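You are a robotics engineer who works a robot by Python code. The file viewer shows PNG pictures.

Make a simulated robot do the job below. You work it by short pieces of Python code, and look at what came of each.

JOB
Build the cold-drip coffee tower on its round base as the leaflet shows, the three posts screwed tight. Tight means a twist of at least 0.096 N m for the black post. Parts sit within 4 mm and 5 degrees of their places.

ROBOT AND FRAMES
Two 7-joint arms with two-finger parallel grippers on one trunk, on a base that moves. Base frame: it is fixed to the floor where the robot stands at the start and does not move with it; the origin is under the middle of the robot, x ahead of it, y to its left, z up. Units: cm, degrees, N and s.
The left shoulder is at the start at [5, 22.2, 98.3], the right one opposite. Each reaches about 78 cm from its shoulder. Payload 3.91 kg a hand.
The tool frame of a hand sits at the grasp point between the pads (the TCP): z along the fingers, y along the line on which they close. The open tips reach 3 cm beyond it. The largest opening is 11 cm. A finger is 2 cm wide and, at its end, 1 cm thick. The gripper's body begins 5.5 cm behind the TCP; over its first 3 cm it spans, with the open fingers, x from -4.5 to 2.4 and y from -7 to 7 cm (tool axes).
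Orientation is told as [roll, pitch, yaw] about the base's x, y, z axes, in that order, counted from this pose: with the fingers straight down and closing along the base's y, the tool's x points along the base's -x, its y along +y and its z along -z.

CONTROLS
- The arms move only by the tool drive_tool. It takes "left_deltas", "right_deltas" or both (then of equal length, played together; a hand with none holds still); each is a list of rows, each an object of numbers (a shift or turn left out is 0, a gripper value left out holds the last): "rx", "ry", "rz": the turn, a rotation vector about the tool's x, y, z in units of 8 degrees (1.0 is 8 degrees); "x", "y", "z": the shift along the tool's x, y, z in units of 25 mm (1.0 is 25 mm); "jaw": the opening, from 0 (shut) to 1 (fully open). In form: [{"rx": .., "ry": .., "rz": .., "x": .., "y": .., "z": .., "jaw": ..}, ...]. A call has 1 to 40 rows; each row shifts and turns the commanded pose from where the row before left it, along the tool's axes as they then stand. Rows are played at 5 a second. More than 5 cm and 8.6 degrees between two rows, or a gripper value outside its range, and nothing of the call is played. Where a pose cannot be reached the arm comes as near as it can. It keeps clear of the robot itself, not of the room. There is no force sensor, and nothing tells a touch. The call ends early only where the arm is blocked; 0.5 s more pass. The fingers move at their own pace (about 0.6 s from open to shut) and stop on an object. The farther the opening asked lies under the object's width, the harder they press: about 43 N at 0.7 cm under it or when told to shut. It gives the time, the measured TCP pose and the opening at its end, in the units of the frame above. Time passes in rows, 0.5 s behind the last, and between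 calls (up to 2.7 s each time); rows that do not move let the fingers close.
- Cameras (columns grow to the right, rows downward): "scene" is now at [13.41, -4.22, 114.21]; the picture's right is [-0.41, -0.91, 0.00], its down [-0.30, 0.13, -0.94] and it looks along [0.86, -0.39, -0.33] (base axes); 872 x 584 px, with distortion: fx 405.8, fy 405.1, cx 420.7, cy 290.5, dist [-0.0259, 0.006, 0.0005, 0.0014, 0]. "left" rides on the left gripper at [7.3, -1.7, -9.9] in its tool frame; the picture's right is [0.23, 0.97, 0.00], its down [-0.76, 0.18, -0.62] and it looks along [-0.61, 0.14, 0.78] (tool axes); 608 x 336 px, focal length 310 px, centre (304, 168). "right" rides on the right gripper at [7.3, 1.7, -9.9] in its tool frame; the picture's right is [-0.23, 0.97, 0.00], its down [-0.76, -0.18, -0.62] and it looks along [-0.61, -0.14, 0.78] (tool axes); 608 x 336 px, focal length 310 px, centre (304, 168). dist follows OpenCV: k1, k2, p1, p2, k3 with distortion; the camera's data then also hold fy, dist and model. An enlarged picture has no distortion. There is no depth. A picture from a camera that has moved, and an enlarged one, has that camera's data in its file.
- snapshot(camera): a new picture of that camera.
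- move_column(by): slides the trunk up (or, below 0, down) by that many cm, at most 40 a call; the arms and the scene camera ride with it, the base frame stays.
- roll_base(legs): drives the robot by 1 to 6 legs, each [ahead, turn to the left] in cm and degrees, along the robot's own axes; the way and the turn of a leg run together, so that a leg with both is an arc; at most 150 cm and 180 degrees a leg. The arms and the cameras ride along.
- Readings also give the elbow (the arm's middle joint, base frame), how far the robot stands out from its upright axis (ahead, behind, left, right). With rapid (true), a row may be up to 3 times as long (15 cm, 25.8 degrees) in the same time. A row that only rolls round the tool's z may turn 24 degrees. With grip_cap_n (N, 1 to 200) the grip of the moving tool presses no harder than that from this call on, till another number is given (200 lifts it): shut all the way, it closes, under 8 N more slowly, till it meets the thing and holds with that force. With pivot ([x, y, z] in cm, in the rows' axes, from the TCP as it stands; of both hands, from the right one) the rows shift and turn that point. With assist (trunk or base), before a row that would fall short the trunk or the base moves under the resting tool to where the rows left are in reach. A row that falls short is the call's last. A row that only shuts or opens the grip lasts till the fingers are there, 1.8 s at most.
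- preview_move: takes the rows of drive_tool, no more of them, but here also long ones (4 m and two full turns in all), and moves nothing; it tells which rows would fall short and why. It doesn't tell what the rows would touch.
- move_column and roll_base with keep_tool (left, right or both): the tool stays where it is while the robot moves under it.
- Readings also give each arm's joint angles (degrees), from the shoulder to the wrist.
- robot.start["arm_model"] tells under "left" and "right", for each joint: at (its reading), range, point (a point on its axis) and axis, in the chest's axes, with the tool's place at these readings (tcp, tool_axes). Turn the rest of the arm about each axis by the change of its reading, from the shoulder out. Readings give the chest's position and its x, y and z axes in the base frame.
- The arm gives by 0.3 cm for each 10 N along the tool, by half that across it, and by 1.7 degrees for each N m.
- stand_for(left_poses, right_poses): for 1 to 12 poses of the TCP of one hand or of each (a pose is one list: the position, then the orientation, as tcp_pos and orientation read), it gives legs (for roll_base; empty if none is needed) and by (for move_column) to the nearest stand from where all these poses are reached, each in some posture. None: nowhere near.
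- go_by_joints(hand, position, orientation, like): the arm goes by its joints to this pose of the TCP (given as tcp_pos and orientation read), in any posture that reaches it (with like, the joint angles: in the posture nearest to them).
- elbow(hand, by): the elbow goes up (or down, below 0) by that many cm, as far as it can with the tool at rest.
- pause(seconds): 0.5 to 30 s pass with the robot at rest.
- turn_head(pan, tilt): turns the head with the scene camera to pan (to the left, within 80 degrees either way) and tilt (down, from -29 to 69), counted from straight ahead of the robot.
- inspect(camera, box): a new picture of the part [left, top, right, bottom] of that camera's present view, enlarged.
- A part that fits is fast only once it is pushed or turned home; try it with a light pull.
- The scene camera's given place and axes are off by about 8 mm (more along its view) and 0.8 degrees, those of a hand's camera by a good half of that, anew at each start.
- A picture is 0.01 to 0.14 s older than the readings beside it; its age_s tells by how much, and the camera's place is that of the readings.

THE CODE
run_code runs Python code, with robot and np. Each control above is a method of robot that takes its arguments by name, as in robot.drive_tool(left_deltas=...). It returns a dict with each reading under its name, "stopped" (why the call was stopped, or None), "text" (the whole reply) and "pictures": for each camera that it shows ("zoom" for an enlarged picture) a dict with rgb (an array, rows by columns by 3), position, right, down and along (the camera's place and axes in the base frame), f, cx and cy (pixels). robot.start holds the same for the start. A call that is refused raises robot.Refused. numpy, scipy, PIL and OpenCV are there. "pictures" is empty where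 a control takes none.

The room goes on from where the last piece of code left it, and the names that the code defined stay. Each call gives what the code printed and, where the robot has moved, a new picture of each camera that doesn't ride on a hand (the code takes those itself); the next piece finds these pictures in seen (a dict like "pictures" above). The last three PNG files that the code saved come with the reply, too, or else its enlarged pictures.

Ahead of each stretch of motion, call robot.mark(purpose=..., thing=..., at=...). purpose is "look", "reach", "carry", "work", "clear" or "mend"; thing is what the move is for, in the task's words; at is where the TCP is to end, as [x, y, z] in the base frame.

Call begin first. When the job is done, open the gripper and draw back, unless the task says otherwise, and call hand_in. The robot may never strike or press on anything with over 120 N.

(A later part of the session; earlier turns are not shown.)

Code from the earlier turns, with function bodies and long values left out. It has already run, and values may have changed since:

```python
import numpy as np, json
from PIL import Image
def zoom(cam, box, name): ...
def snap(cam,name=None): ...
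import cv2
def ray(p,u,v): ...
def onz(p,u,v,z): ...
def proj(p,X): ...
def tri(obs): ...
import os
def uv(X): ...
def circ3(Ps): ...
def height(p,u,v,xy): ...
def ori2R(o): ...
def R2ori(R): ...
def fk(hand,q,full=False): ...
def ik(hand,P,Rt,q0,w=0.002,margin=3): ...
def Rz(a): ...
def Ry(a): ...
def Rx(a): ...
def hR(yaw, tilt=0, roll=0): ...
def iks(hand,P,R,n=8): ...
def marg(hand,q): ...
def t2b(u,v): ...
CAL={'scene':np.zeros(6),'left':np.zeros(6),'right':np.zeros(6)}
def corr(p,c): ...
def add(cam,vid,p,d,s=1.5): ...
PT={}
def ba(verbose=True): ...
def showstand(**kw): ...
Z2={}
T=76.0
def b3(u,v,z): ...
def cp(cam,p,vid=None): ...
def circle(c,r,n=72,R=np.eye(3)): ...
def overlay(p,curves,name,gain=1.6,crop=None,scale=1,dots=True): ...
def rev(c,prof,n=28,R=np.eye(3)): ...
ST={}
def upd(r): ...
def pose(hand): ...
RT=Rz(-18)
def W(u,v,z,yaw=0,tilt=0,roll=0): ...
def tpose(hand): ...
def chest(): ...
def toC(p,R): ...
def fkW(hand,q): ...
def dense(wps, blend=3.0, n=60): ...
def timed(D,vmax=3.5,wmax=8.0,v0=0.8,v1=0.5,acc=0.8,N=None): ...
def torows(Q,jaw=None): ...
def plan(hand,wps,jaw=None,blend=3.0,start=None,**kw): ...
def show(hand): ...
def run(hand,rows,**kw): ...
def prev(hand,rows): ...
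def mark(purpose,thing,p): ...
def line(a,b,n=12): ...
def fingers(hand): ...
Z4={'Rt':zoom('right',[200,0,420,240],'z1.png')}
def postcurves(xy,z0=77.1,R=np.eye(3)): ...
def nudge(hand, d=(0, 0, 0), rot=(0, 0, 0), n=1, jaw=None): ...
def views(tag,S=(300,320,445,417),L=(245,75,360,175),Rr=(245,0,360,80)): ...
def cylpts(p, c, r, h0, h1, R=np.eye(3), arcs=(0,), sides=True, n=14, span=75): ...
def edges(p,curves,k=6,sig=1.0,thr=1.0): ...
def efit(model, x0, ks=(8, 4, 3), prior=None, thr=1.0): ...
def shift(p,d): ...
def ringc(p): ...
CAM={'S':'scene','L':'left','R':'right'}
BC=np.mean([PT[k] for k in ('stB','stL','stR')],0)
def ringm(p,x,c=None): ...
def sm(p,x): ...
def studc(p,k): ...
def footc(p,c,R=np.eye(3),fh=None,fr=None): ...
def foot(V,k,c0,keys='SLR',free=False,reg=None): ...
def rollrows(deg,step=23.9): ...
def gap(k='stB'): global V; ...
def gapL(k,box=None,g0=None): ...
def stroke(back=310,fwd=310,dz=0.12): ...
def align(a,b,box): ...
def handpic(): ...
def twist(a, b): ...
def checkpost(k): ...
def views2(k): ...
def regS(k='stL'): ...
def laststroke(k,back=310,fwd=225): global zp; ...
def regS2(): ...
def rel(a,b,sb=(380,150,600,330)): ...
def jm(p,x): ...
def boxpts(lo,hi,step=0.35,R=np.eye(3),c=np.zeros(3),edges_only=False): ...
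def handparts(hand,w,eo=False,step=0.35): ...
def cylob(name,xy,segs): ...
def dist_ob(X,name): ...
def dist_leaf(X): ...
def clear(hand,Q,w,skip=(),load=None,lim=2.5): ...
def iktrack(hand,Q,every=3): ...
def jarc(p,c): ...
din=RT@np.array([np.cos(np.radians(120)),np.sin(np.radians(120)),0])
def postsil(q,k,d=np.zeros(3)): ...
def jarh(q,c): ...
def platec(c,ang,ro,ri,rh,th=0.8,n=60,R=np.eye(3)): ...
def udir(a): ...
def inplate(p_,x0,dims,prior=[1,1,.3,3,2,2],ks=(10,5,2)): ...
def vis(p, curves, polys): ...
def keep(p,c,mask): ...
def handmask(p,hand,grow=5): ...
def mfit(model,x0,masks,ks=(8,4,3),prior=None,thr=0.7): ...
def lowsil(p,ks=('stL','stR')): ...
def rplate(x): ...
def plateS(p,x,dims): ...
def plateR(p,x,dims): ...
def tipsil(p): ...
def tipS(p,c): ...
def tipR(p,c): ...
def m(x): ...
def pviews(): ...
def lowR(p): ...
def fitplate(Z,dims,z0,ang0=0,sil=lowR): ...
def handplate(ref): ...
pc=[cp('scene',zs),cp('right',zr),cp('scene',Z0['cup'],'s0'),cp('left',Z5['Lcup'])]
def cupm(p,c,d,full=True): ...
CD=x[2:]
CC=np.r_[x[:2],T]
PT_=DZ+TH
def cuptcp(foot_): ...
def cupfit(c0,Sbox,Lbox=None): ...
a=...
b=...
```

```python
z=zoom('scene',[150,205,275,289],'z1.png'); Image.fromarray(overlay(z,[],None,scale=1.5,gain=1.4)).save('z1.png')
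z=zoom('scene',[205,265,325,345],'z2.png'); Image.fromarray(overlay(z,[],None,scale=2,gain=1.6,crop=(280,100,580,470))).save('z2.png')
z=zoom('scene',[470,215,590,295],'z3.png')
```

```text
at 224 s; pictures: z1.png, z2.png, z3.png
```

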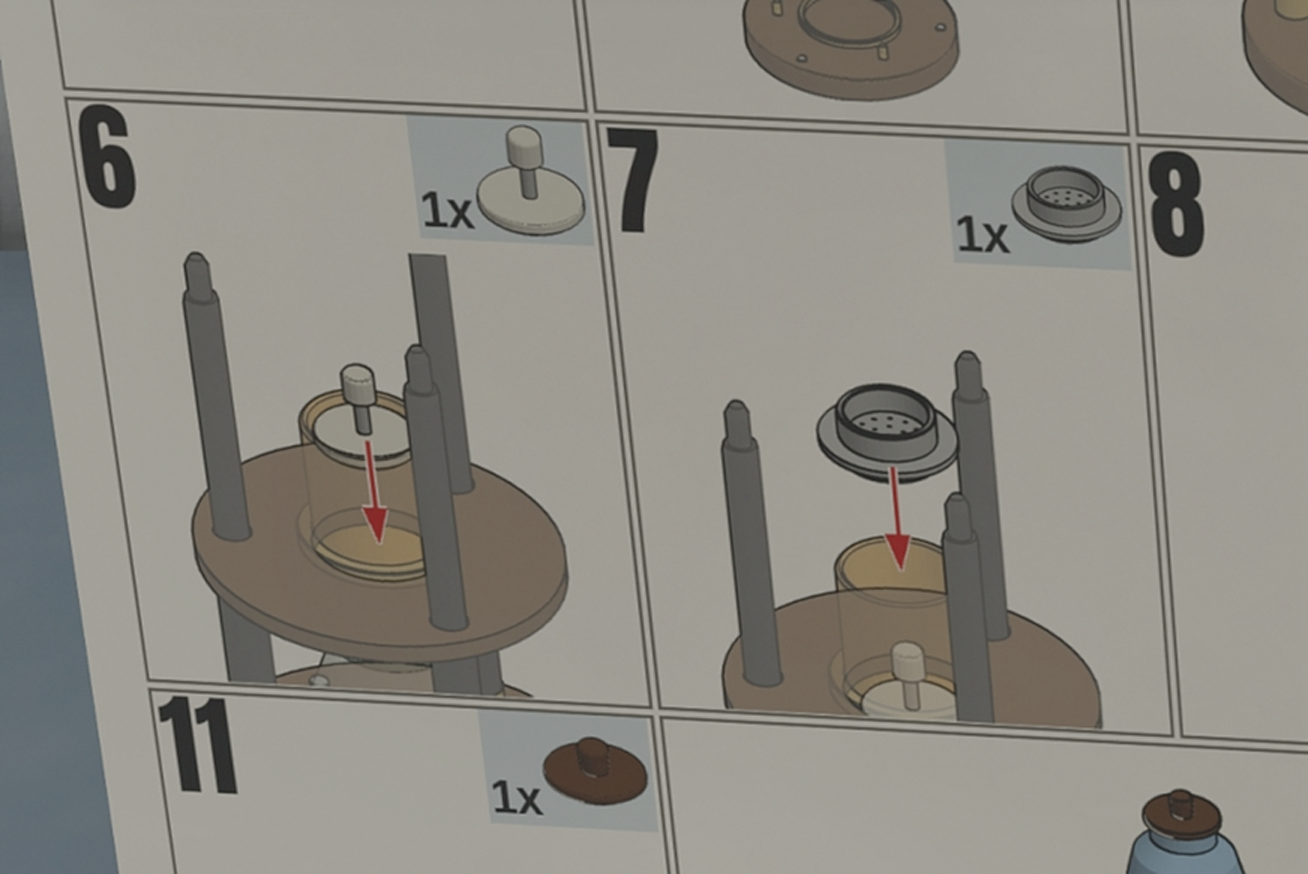

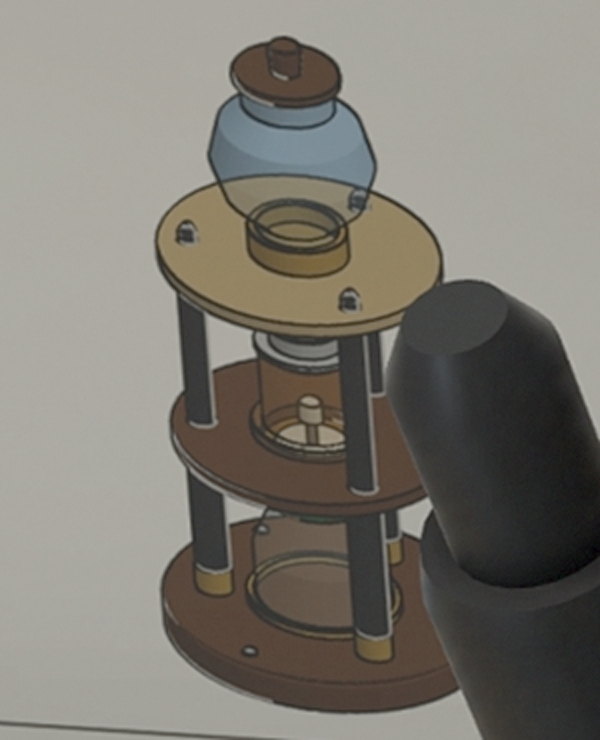

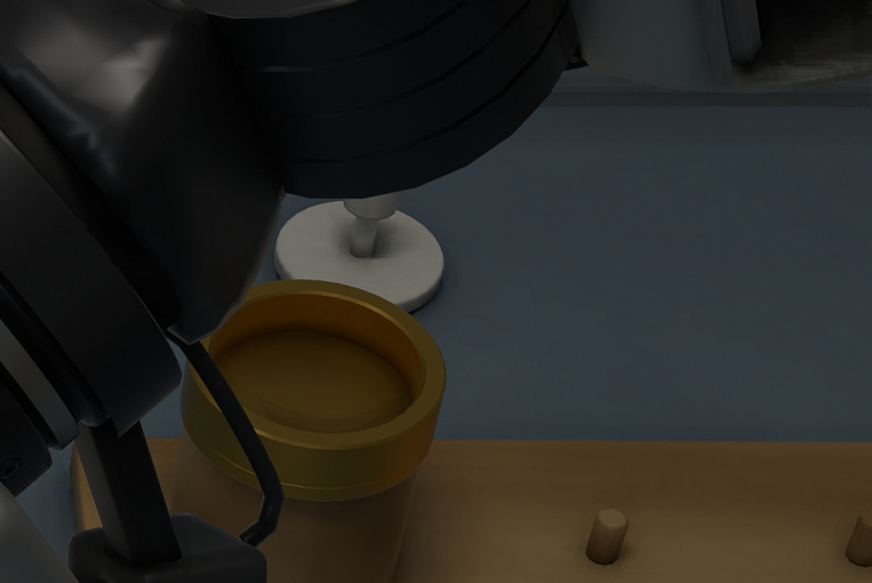

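```python
def camtool(hand,p):
    # the picture's camera in the tool frame (nominal mount + calibration)
    s=1 if hand=='right' else -1
    q=dict(p); q['position']=np.array([7.3,1.7*s,-9.9]); 
    q['right']=np.array([-0.2285*s,0.9735,0]); q['down']=np.array([-0.761,-0.178*s,-0.624]); q['along']=np.array([-0.607,-0.1425*s,0.7815])
    return corr(q,CAL[hand])
q=camtool('right',Z4['Rt'])
def onx(q,u,v,x=1.0):
    o,d=ray(q,u,v); return (o+d*(x-o[0])/d[0]).round(2)
for nm,(u,v) in {'tip in':(543,211),'tip out':(594,208),'below step':(610,269),'step out':(638,272),'mid out':(655,335),'root out':(697,452),'pad root':(587,478),'pad mid':(560,335)}.items(): print(nm,onx(q,u/1.6,v/1.6),onx(q,u/1.6,v/1.6,0.7))
pf=[cp('scene',Z2['rack'],'s2'),cp('right',Z2['Rtips'],'r2'),cp('left',Z2['Lf'],'l2'),cp('scene',Z4['S'])]
def filtm(p,c,d):
    rd,hd,rk,k0,k1=d
    return [circle(c+[0,0,hd],rd,50)]+cylpts(p,c,rk,k0+.1,k1-.15,arcs=((k0,rk,'near'),(k1,rk-.08,'far')),n=12)
x,e=mfit(lambda x:[(p,filtm(p,np.r_[x[:2],T],x[2:])) for p in pf],np.r_[PT['filt'][:2],2.15,0.35,0.68,1.9,3.1],[None]*4,ks=(5,3,2)); print(uv(np.r_[x[:2],T]).round(2),x[2:].round(2),e)
FC=np.r_[x[:2],T]; FD=x[2:]
a=overlay(pf[2],filtm(pf[2],FC,FD),None,crop=(150,10,370,210),scale=2.5); b=overlay(pf[0],filtm(pf[0],FC,FD),None,crop=(160,20,280,145),scale=4)
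Image.fromarray(np.hstack([a,b])).save('z1.png')
z=zoom('scene',[335,290,425,380],'z2.png')
```

```text
tip in [1.   1.68 2.93] [0.7  1.68 3.55]
tip out [1.   2.64 2.59] [0.7  2.69 3.19]
below step [1.   2.59 0.29] [0.7  2.63 0.78]
step out [1.   3.   0.02] [0.7  3.06 0.5 ]
mid out [ 1.    2.91 -1.72] [ 0.7   2.97 -1.33]
root out [ 1.    2.91 -4.08] [ 0.7   2.97 -3.8 ]
pad root [ 1.   1.6 -4.2] [ 0.7   1.6  -3.93]
pad mid [ 1.    1.58 -1.28] [ 0.7   1.58 -0.86]
[118.42 -29.42  76.  ] [2.16 0.24 0.69 1.94 3.07] 0.4891802521570402
at 224 s; pictures: z1.png, z2.png
```

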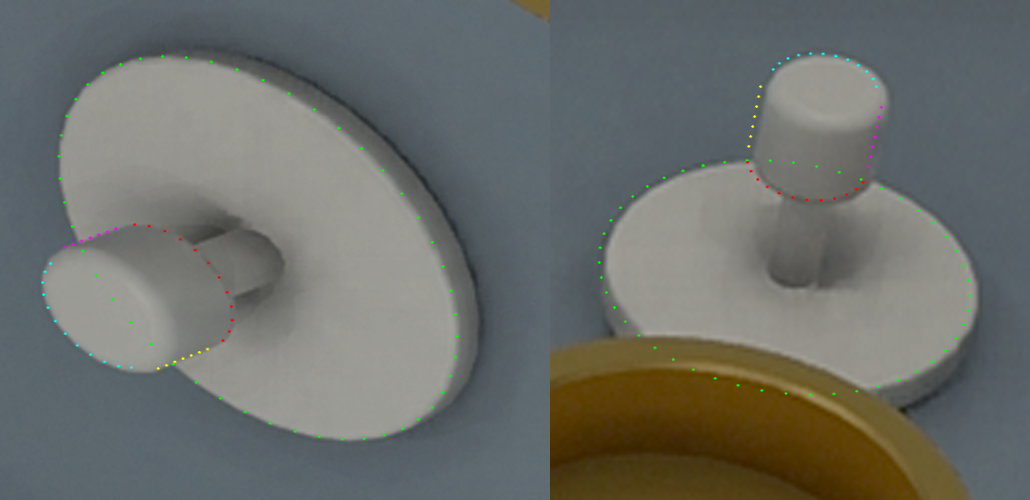

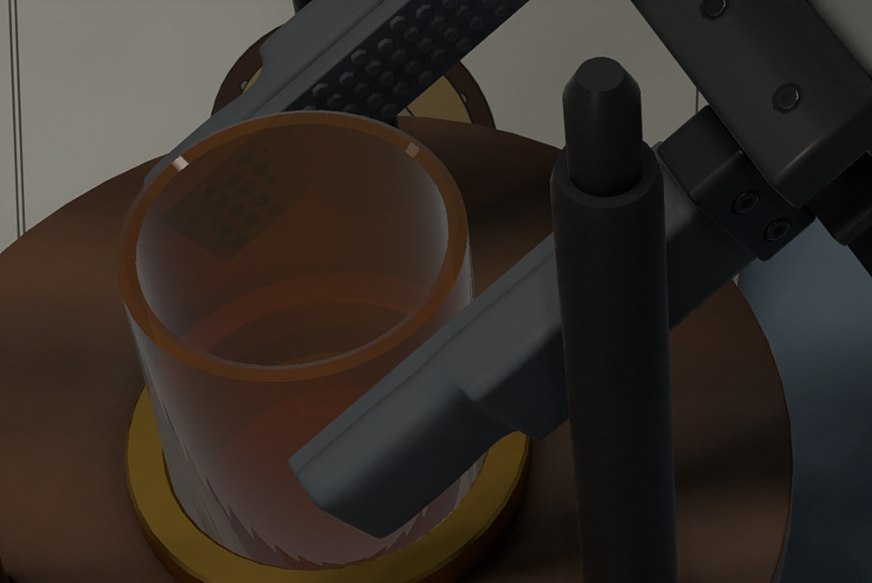

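```python
cylob('cup',BC,[(PT_,PT_-1.68+7.4,2.7),(PT_,PT_+0.7,3.4)])
p,R=pose('right'); p=p+RT@np.array([-0.05,0.08,0.05])
e1=p+(-0.7*din+np.array([0,0,.7]))*4
wps=[(e1,R),(e1-6*din+[0,0,2.0],R),(b3(100,-24,100),RT@hR(70,25)),(b3(113,-28.5,96),RT@hR(15,0))]
rows,Q=plan('right',wps,start=(p,R),blend=[1.5,3,6],jaw={9:0.27},vmax=3.2,wmax=8.2,v0=0.4,v1=0.8,acc=0.5)
clear('right',Q,[5.75]*9+[3.0]*(len(Q)-9),lim=4); prev('right',rows)
mark('clear','the orange cup',e1-6*din+[0,0,2.0])
r=run('right',nudge('right',(-0.05,0.08,0.05))+[{'jaw':0.523}]+rows)
x=cupfit(np.r_[BC[:2],PT_-1.68],[275,285,455,430],[240,60,380,150]); CUPF=x.copy()
```

```text
clear: [(0.07, 'finger', 'cup', 1), (0.26, 'finger', 'stB', 1), (0.48, 'finger', 'stR', 3), (1.64, 'body', 'stB', 0), (1.72, 'body', 'stR', 0), (2.7, 'finger', 'darkp', 0), (3.14, 'bulge', 'stB', 0), (3.35, 'bulge', 'stR', 0)]
22 rows: every row is in reach
right [112.8  -28.54  96.2 ] [-0.5  0.  14.7] w 2.97 q [101.8, 58.2, -109.7, 67.5, 99.1, -83.7, 22.0] elb [ 89. -44. 118.] t 229.5 None
S [-0.9 -2.5] 0.55 L [-1.1 -0.4] 0.26
cup foot minus centre [ 0.1 -0.1] above plate -1.68 0.25
at 229 s; pictures: scene, z1.png, z2.png
```

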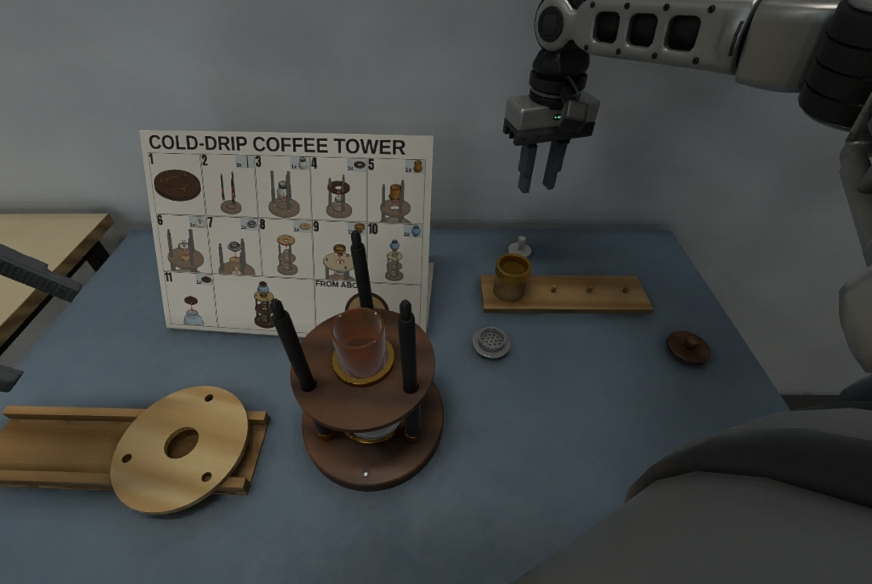

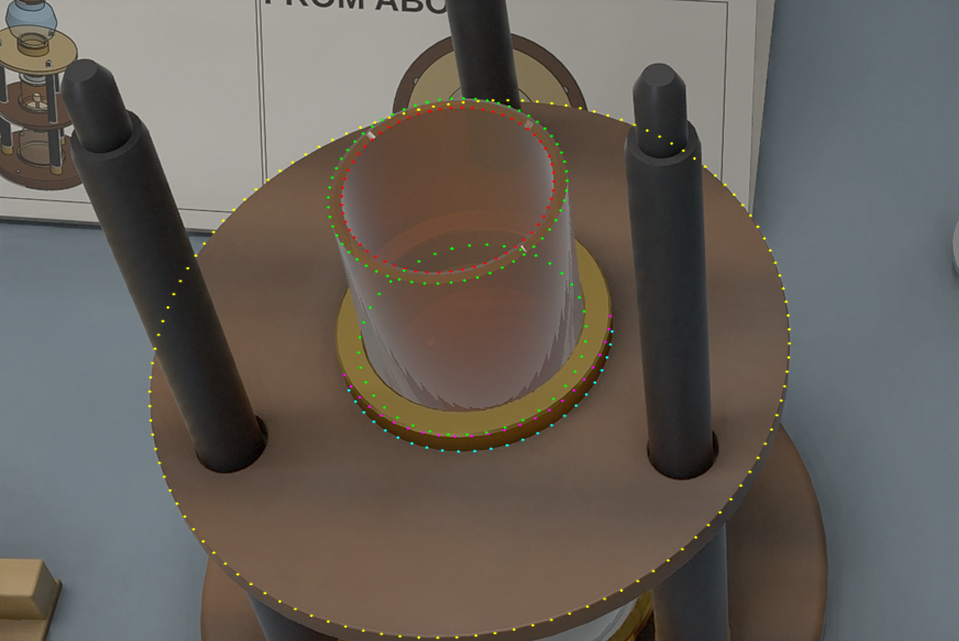

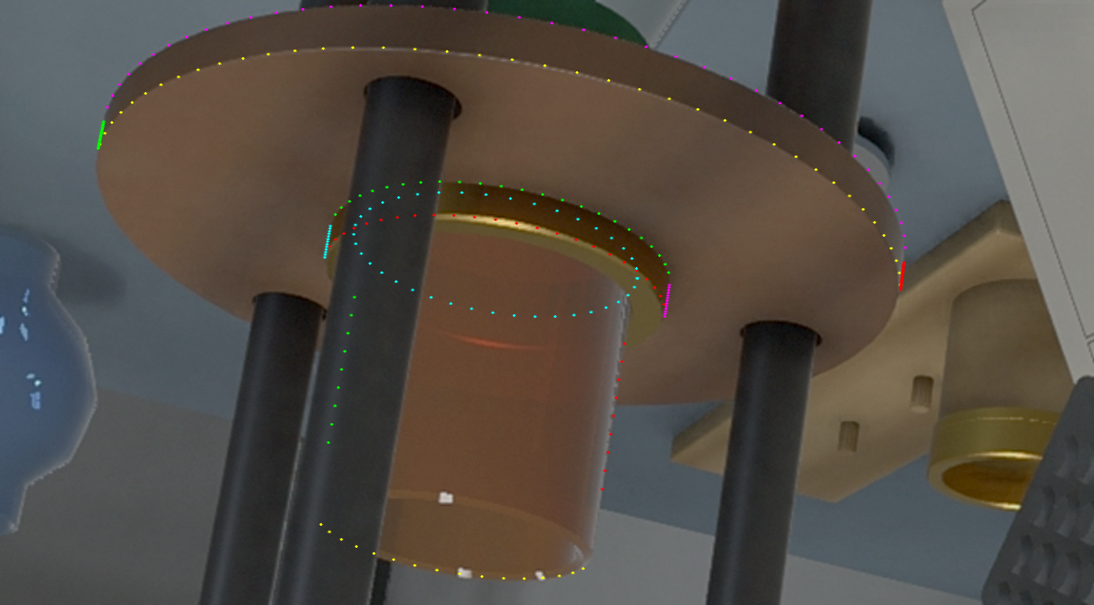

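```python
RF=RT@hR(10); GF=FC+[0,0,3.07-0.95+3]
rows,Q=plan('right',[(GF+[0,0,5],RF),(GF,RF)],blend=2)
prev('right',rows)
for dz in (0,-4,-7):
    P_,R_=toC(GF-[0,0,dz],RF); q,e=ik('right',P_,R_,np.array([75,20,-90,25,90,-80,0.]),margin=0.5); print(dz,q.round(0),round(e,2))
z=zoom('right',[200,40,420,200],'z1.png')
```

```text
8 rows: every row is in reach
0 [ 73.  37. -87.  21.  92. -74.   3.] 0.0
-4 [ 77.  43. -88.  32.  91. -78.   8.] 0.0
-7 [ 80.  45. -88.  36.  90. -81.  10.] 0.0
at 229 s; pictures: scene, z1.png
```

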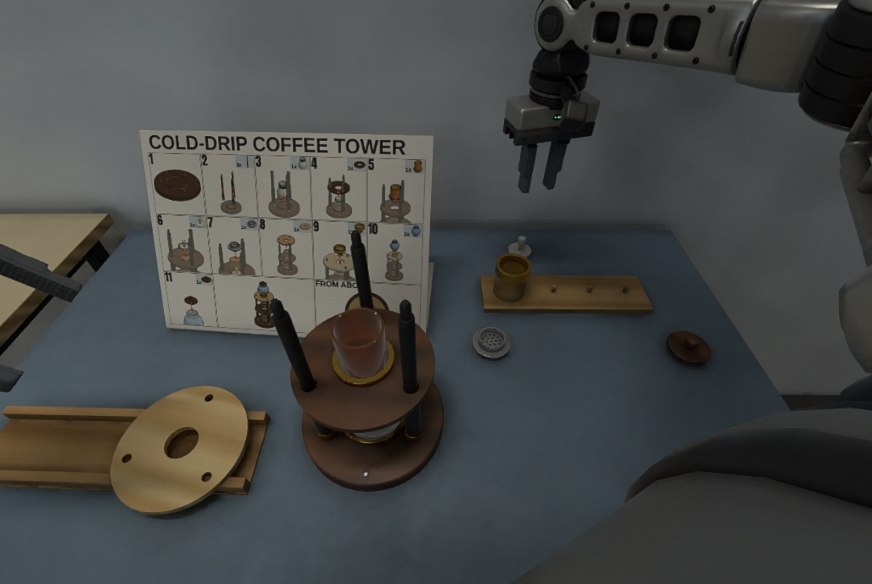

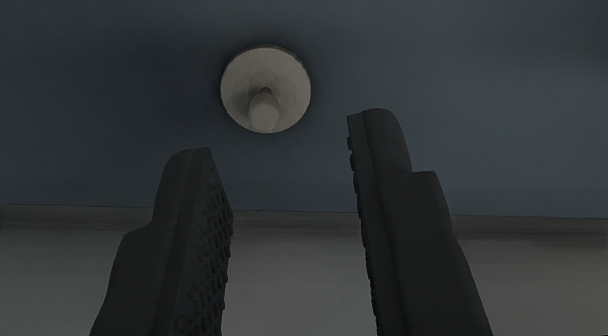

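```python
rows,Q=plan('right',[(GF+[0,0,7],RF),(GF+[0,0,2.0],RF)],blend=3,vmax=2.5,v0=0.7,v1=0.35,acc=0.5)
mark('reach','the white filter',GF)
r=run('right',rows)
FLIP=np.diag([1.,-1,-1])
def filt_in_hand(c0,name='z1.png',box=[215,40,395,180],prior=None,tilt=False):
    z=zoom('right',box,name); q=camtool('right',z)
    def m(x):
        Rr=(Rx(x[3])@Ry(x[4]) if tilt else np.eye(3))@FLIP; c=x[:3]
        return [(q,cylpts(q,c,2.17,0,0,Rr,arcs=((0.3,2.14,'far'),(0.0,2.17,'near')),sides=False,n=24,span=70)+cylpts(q,c,0.68,2.05,2.9,Rr,arcs=((1.94,.68,'near'),),n=12))]
    w=ST['right_width']; mask=np.zeros(z['rgb'].shape[:2],np.uint8); f=handparts('right',w,True)['finger']
    for s in (1,-1): cv2.fillConvexPoly(mask,cv2.convexHull(np.clip(proj(q,f[f[:,1]*s>0]),-3000,3000).astype(np.int32)),1)
    x,e=mfit(m,np.r_[c0,0,0] if tilt else c0,[mask],ks=(14,8,4,2),prior=prior); print('filter foot in hand',x.round(2),round(e,2))
    overlay(q,m(x)[0][1],name,scale=1.6,gain=2); return x
p,R=pose('right'); c0=R.T@(FC-p); print(c0.round(2)); xf=filt_in_hand(c0)
```

```text
right [118.33 -29.32  83.07] [-0.2  0.  10.2] w 2.97 q [78.7, 39.6, -103.5, 26.9, 104.7, -72.9, 5.1] elb [ 91. -35. 110.] t 231.8 None
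[-0.07 -0.09  7.07]
filter foot in hand [-0.19 -0.28  7.14] 0.69
at 232 s; pictures: scene, z1.png
```

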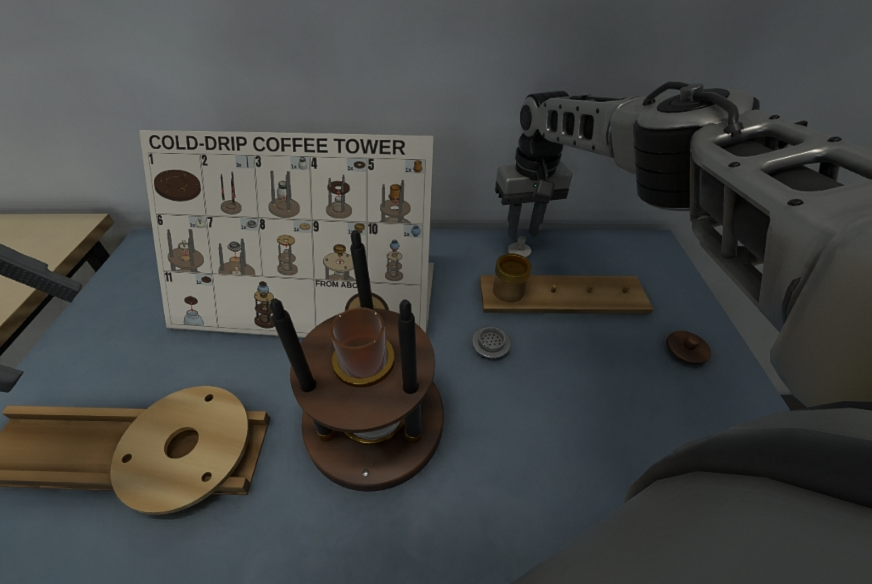

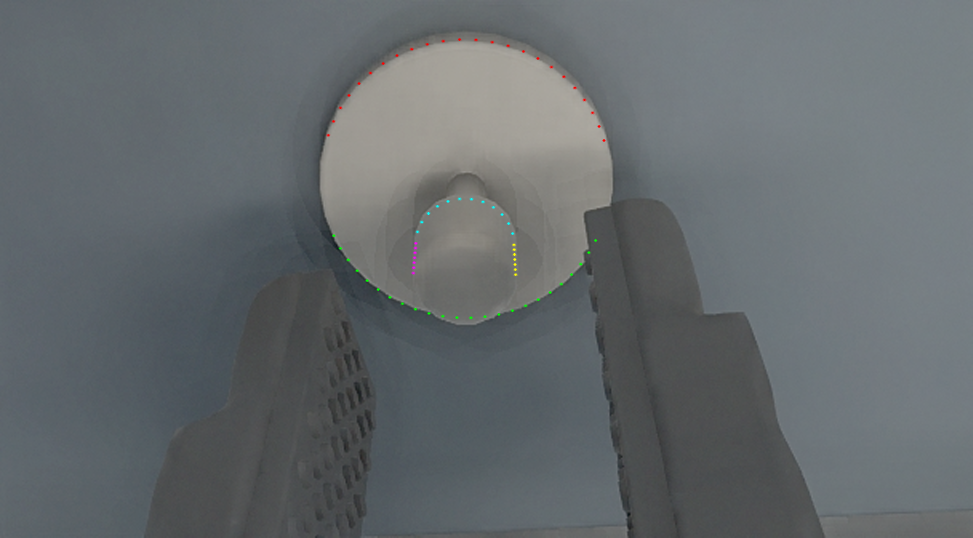

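```python
def filt_in_hand(c0,name='z1.png',box=[215,40,395,180],prior=None,tilt=False):
    global q
    z=zoom('right',box,name); q=camtool('right',z)
    def m(x):
        Rr=(Rx(x[3])@Ry(x[4]) if tilt else np.eye(3))@FLIP; c=x[:3]
        return [(q,cylpts(q,c,2.17,0,0,Rr,arcs=((0.3,2.15,'far'),(0.3,2.12,'near')),sides=False,n=24,span=80)+cylpts(q,c,0.68,2.05,2.9,Rr,arcs=((1.94,.68,'near'),),n=12))]
    w=ST['right_width']; mask=np.zeros(z['rgb'].shape[:2],np.uint8); f=handparts('right',w,True)['finger']
    for s in (1,-1): cv2.fillConvexPoly(mask,cv2.convexHull(np.clip(proj(q,f[f[:,1]*s>0]),-3000,3000).astype(np.int32)),1)
    x,e=mfit(m,np.r_[c0,0,0] if tilt else c0,[mask],ks=(14,8,4,2),prior=prior); print('filter foot in hand',x.round(2),round(e,2))
    overlay(q,m(x)[0][1],name,scale=1.6,gain=2); return x
xf=filt_in_hand(xf)
for nm,(u,v) in {'L tip near':(335,272),'L tip far':(377,388),'R tip near':(585,211)}.items():
    o,d=ray(q,u/1.6,v/1.6); print(nm,(o+d*(3-o[2])/d[2]).round(2))
```

```text
filter foot in hand [ 0.05 -0.2   6.74] 0.24
L tip near [ 0.91 -1.6   3.  ]
L tip far [-0.82 -1.59  3.  ]
R tip near [0.98 1.47 3.  ]
at 232 s; pictures: z1.png
```

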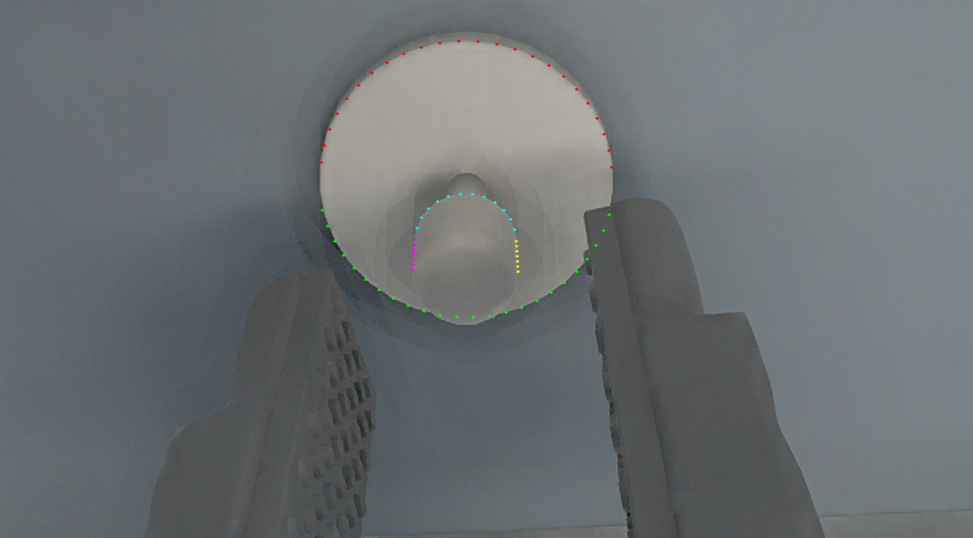

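```python
def trow(d,n=1): return [{'x':float(d[0]/2.5/n),'y':float(d[1]/2.5/n),'z':float(d[2]/2.5/n)} for i in range(n)]
r=run('right',trow((-0.1,-0.18,1.2),2)+trow((0,0,0.72),2))
def filt_in_hand(c0,name='z1.png',box=[215,50,395,190],prior=None,tilt=False):
    global q
    z=zoom('right',box,name); q=camtool('right',z)
    def m(x):
        Rr=(Rx(x[3])@Ry(x[4]) if tilt else np.eye(3))@FLIP; c=x[:3]
        return [(q,cylpts(q,c,2.17,0,0,Rr,arcs=((0.3,2.19,'far'),(0.3,2.16,'near')),sides=False,n=24,span=85)+cylpts(q,c,0.68,2.05,2.9,Rr,arcs=((1.94,.68,'near'),),n=12))]
    w=ST['right_width']; mask=np.zeros(z['rgb'].shape[:2],np.uint8); f=handparts('right',w,True)['finger']
    for s in (1,-1): cv2.fillConvexPoly(mask,cv2.convexHull(np.clip(proj(q,f[f[:,1]*s>0]),-3000,3000).astype(np.int32)),1)
    x,e=mfit(m,np.r_[c0,0,0] if tilt else c0,[mask],ks=(14,8,4,2),prior=prior); print('filter foot in hand',x.round(2),round(e,2))
    overlay(q,m(x)[0][1],name,scale=1.6,gain=2); return x
xf=filt_in_hand([0,0,5.1]); z=zoom('scene',[480,195,570,275],'z2.png')
```

```text
right [118.7  -29.54  81.25] [-0.2  0.  10.2] w 2.97 q [75.0, 33.0, -105.6, 13.3, 110.4, -72.5, -2.2] elb [ 91. -31. 108.] t 233.1 None
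filter foot in hand [0.14 0.07 5.16] 0.27
at 233 s; pictures: scene, z1.png, z2.png
```

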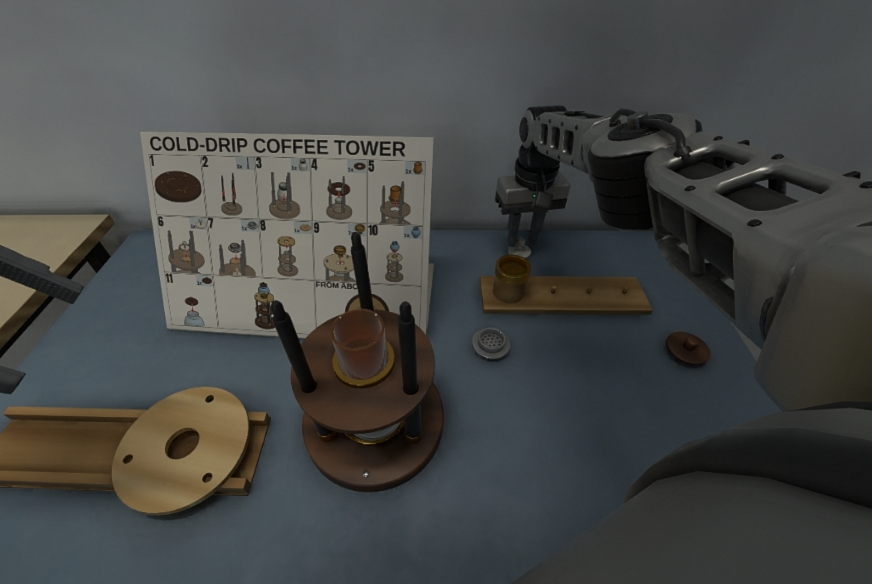

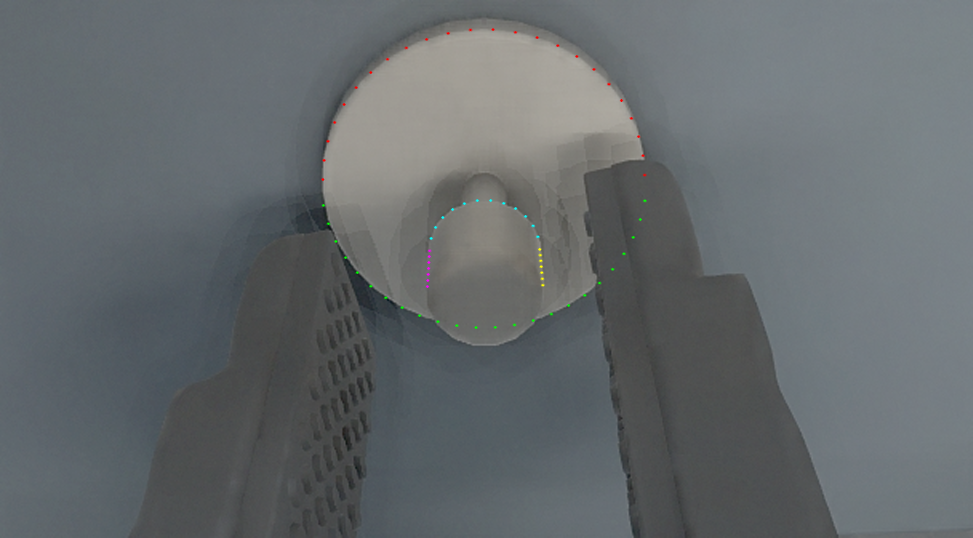

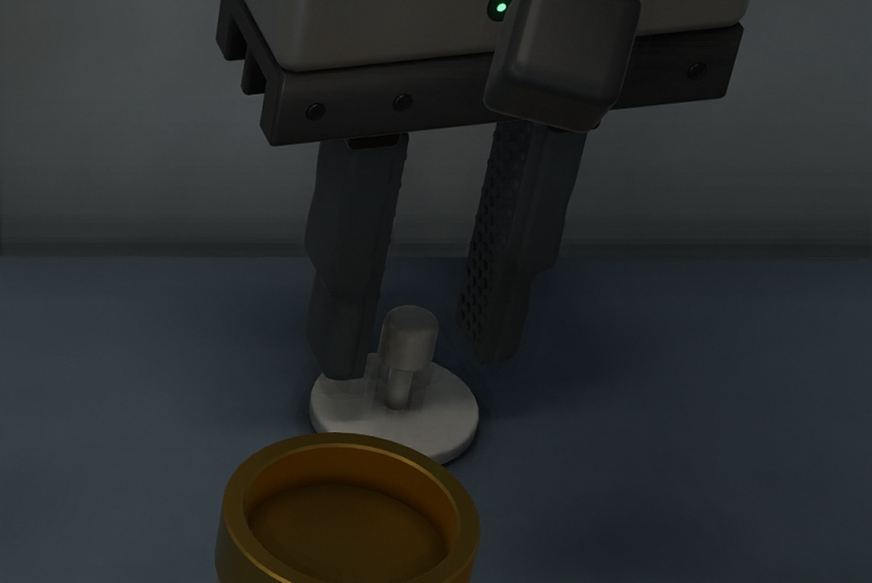

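```python
r=run('right',trow((0.06,0.07,0.0))+[{'jaw':0.0}],grip_cap_n=14)
xf=filt_in_hand([0.05,-0.05,5.16])
```

```text
right [118.55 -29.49  81.3 ] [-0.3  0.  10.2] w 1.3 q [75.4, 34.0, -105.8, 15.7, 110.0, -72.0, -0.9] elb [ 91. -32. 108.] t 234.7 None
filter foot in hand [ 0.06 -0.1   5.16] 0.27
at 235 s; pictures: scene, z1.png
```

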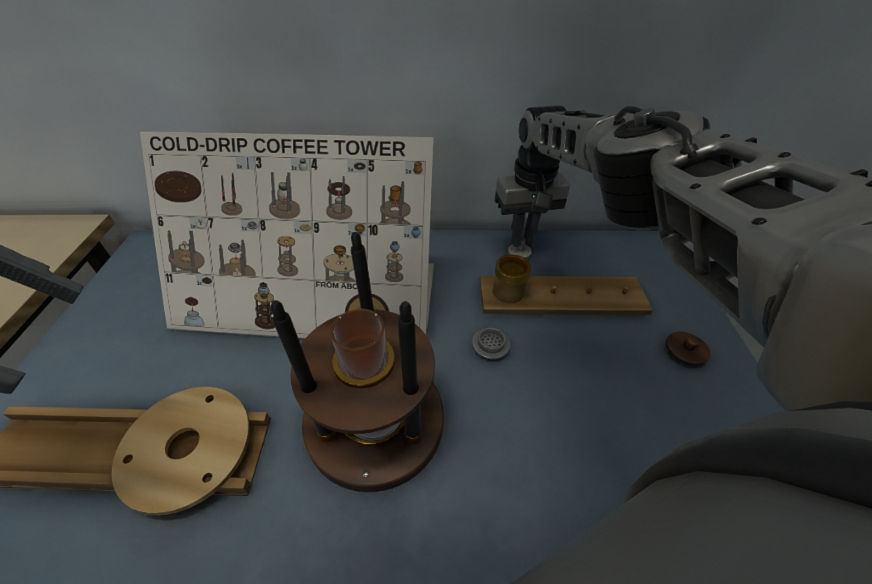

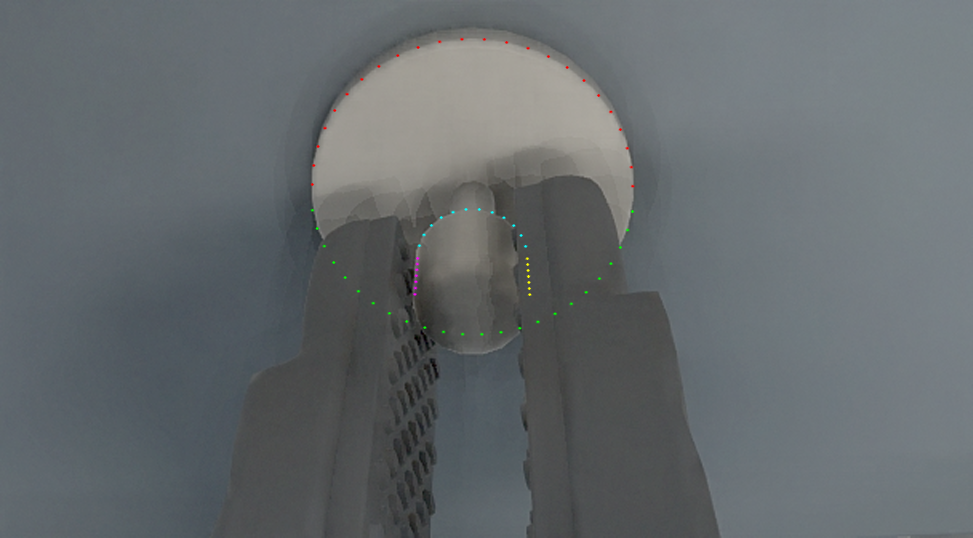

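```python
RIM=CUPF[2]+CD[2]; print(RIM)
p,R=pose('right'); RV=RT@hR(0)
hov=np.r_[CUPF[:2],RIM+0.8+5.16]
wps=[(p+RT@np.array([-1.0,0,12]),RT@hR(10)),(b3(91,-17.5,104),RV),(hov+[0,0,2.5],RV),(hov,RV)]
rows,Q=plan('right',wps,blend=[5,6,2],vmax=3.0,v0=0.4,v1=0.3,acc=0.45)
fpts=np.vstack([circle([0,0,5.16],2.2,40),circle([0,0,4.86],2.2,40)])
clear('right',Q,1.3,skip=('filter',),load=fpts,lim=3); prev('right',rows)
mark('carry','the white filter',np.r_[CUPF[:2],CUPF[2]+0.35+5.16])
r=run('right',rows)
Z8={'R':zoom('right',[205,20,405,190],'z1.png'),'S':zoom('scene',[290,250,430,385],'z2.png'),'L':zoom('left',[250,85,360,175],'z3.png')}
```

```text
94.8377446251932
clear: [(0.13, 'load', 'table', 0), (0.79, 'load', 'cup', 25), (2.29, 'finger', 'table', 0), (2.4, 'load', 'stB', 21), (2.54, 'load', 'stR', 21), (2.95, 'finger', 'cup', 25), (2.97, 'finger', 'stB', 20)]
25 rows: every row is in reach
right [ 83.91  -5.58 100.72] [0.5 0.2 0.1] w 1.3 q [109.8, 36.7, -103.5, 117.9, 103.3, -81.0, 107.3] elb [ 91. -33. 124.] t 240.2 None
at 240 s; pictures: scene, z1.png, z2.png, z3.png
```

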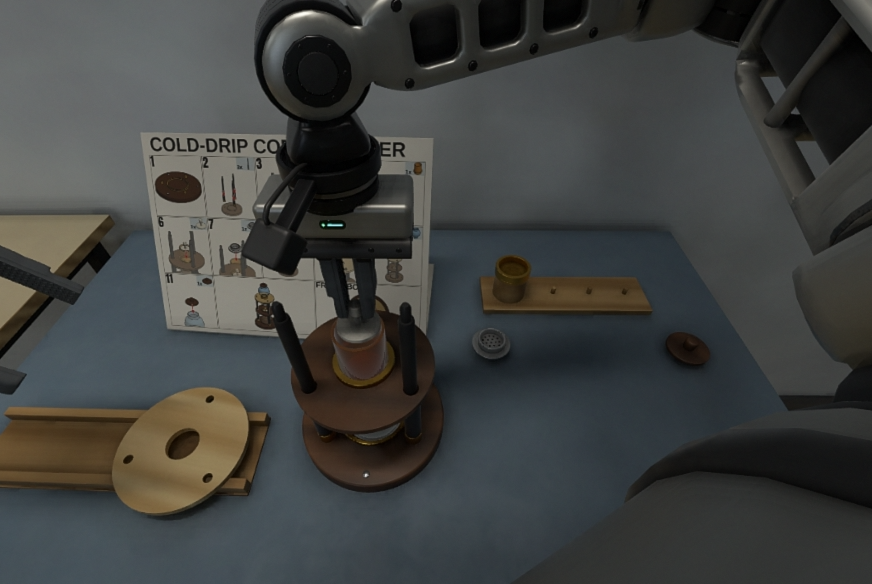

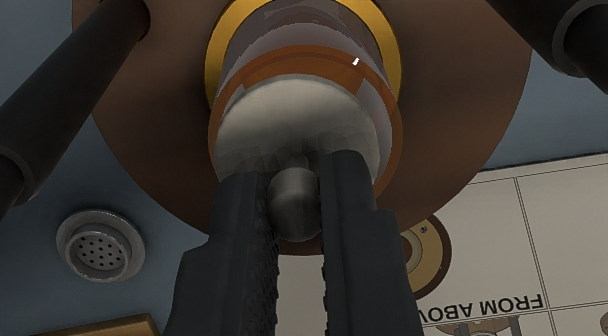

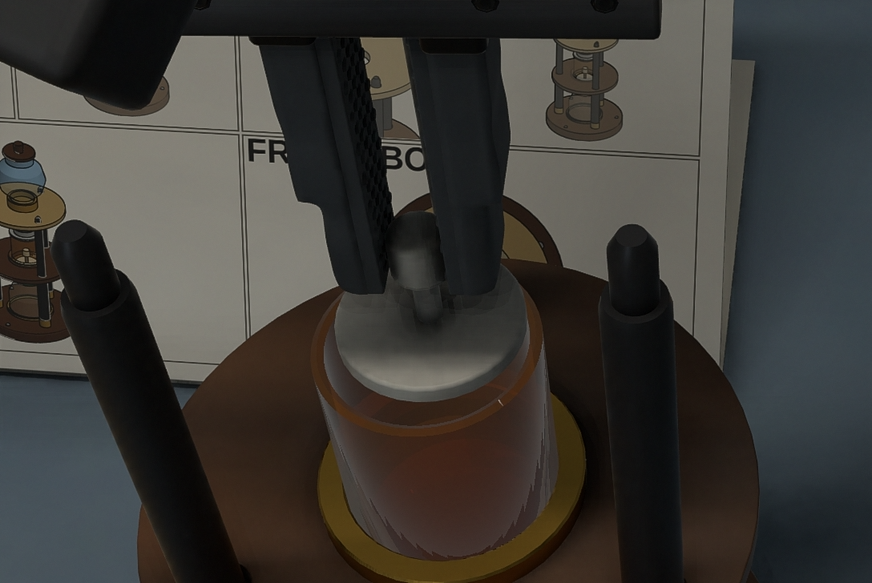

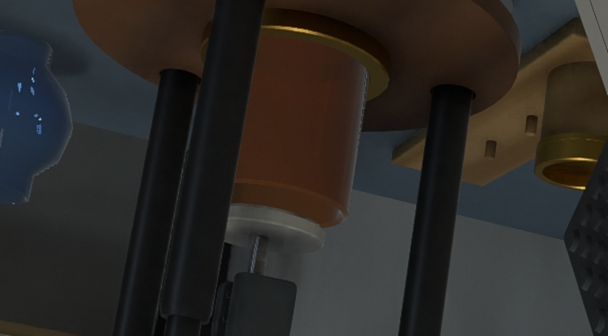

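```python
RIMC=np.r_[CUPF[:2],RIM]
def rimm(p,k):
    if k=='L': return cylpts(p,CUPF,2.68,3,7,arcs=(),n=16)+cylpts(p,CUPF,CD[3],CD[4],CD[5],arcs=(CD[4],CD[5]),n=24)
    return cylpts(p,RIMC,2.69,0,0,arcs=((0,2.69,'near'),(0,2.39,'near')),sides=False,n=30,span=95)
def discm(p,c,k):
    if k=='L': return cylpts(p,c,2.2,0.05,0.25,arcs=((0,2.18,'near'),(0.3,2.17,'far')),n=16)
    return cylpts(p,c,2.2,0,0,arcs=((0.3,2.17,'near'),(0,2.18,'near')),sides=False,n=24,span=85)
def relfit(Z,reg,obj,c0,ksr=(8,4,2),kso=(10,6,3,2)):
    P={};M={}
    for k in Z:
        p=cp(CAM[k],Z[k]); M[k]=handmask(p,'right') if k!='R' else None
        d,e=mfit(lambda x:[(shift(p,x),reg(p,k))],[0,0],[M[k]],ks=ksr); P[k]=shift(p,d); print(k,d.round(1),round(e,2),end=' ')
    x,e=mfit(lambda x:[(P[k],obj(P[k],x,k)) for k in Z],c0,[M[k] for k in Z],ks=kso)
    for i,k in enumerate(Z): overlay(P[k],obj(P[k],x,k)+reg(P[k],k),'z%d.png'%(i+1),scale=1.4 if k!='S' else 1.0,gain=2)
    print('res',round(e,2)); return x
p,R=pose('right'); x=relfit(Z8,rimm,discm,p+R@[0,0,5.16]); print('disc minus rim',(uv(x)-uv(RIMC)).round(2))
```

```text
R [-0.8  4.4] 0.23 S [-0.7 -3.1] 0.04 L [-1.  -0.7] 0.27 res 0.61
disc minus rim [-0.1  -0.23  0.77]
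at 240 s; pictures: z1.png, z2.png, z3.png
```

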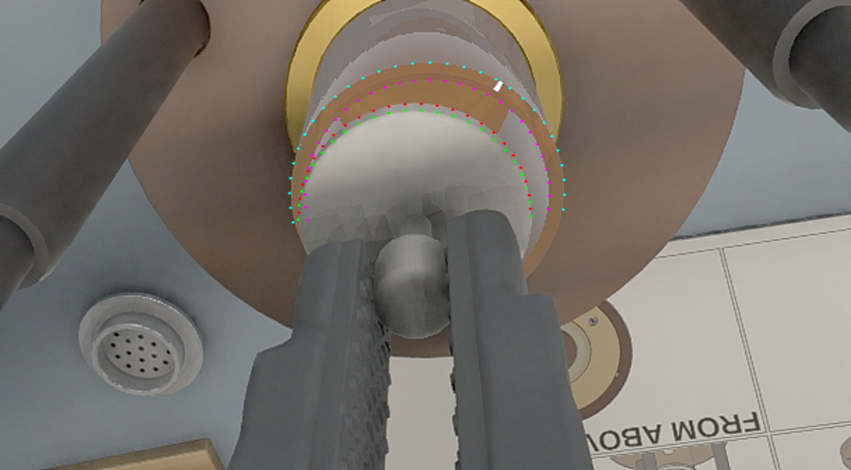

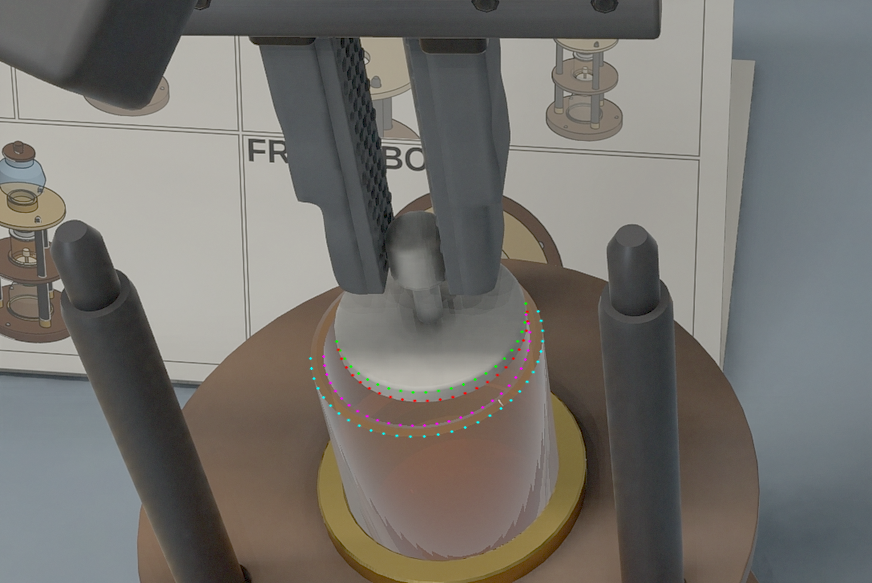

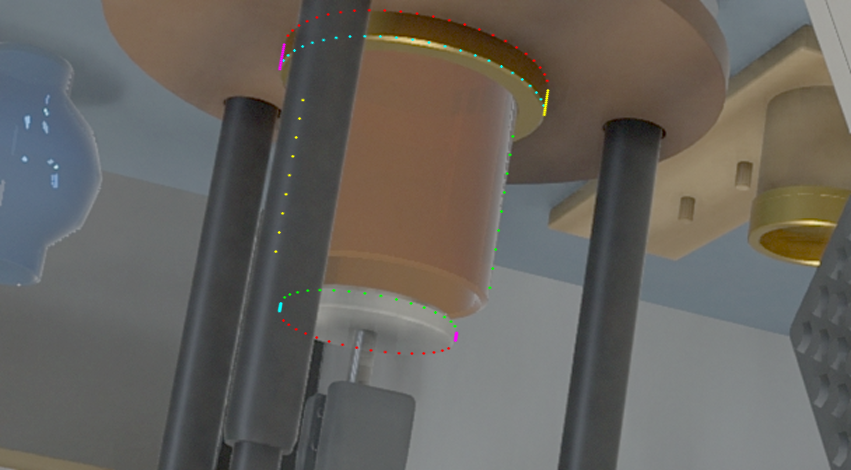

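```python
r=run('right',nudge('right',(0.07,0.24,-0.5),rot=(-0.4,-0.15,0),n=2))
def fviews(): return {'R':zoom('right',[205,20,405,190],'z1.png'),'S':zoom('scene',[290,250,430,385],'z2.png'),'L':zoom('left',[250,85,360,175],'z3.png')}
p,R=pose('right'); x=relfit(fviews(),rimm,discm,np.r_[RIMC[:2],RIM+0.27]); print('disc minus rim',(uv(x)-uv(RIMC)).round(2)); os.remove('z3.png')
```

```text
right [ 83.89  -5.2  100.19] [-0.   0.1  0.1] w 1.3 q [109.1, 35.6, -103.9, 117.1, 102.8, -80.8, 107.6] elb [ 91. -33. 123.] t 240.9 None
R [-1.6  5.6] 0.29 S [-0.6 -2.8] 0.02 L [-0.8 -0.5] 0.27 res 0.75
disc minus rim [-0.14  0.15  0.22]
at 241 s; pictures: scene, z1.png, z2.png
```

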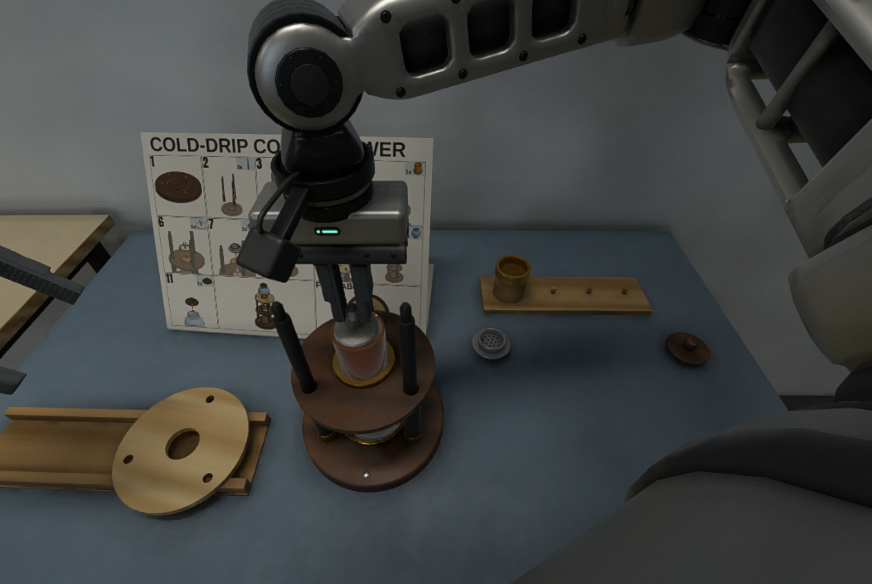

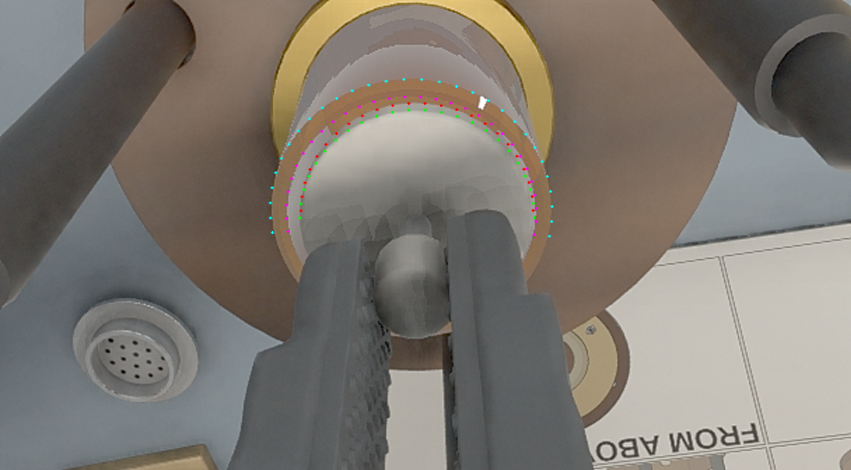

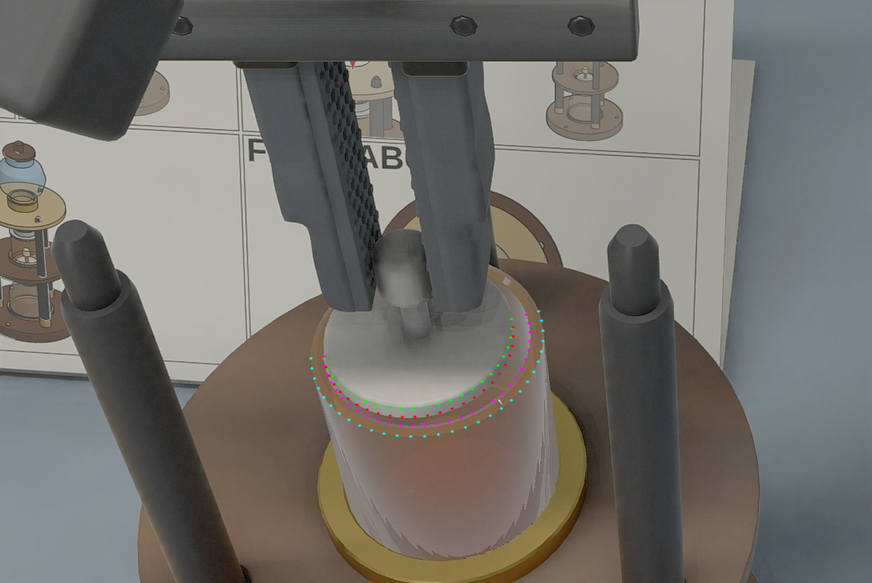

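```python
r=run('right',nudge('right',(0.11,-0.08,-0.1)))
p,R=pose('right'); x=relfit(fviews(),rimm,discm,np.r_[RIMC[:2],RIM+0.12]); print('disc minus rim',(uv(x)-uv(RIMC)).round(2)); os.remove('z3.png')
```

```text
right [ 84.05  -5.23 100.25] [-0.   0.1  0.1] w 1.3 q [109.1, 35.9, -103.9, 117.2, 102.7, -80.8, 107.4] elb [ 91. -33. 123.] t 241.3 None
R [-1.6  5.2] 0.38 S [-0.4 -3.3] 0.01 L [-0.9 -0.6] 0.29 res 0.5
disc minus rim [-0.01  0.03  0.19]
at 241 s; pictures: scene, z1.png, z2.png
```

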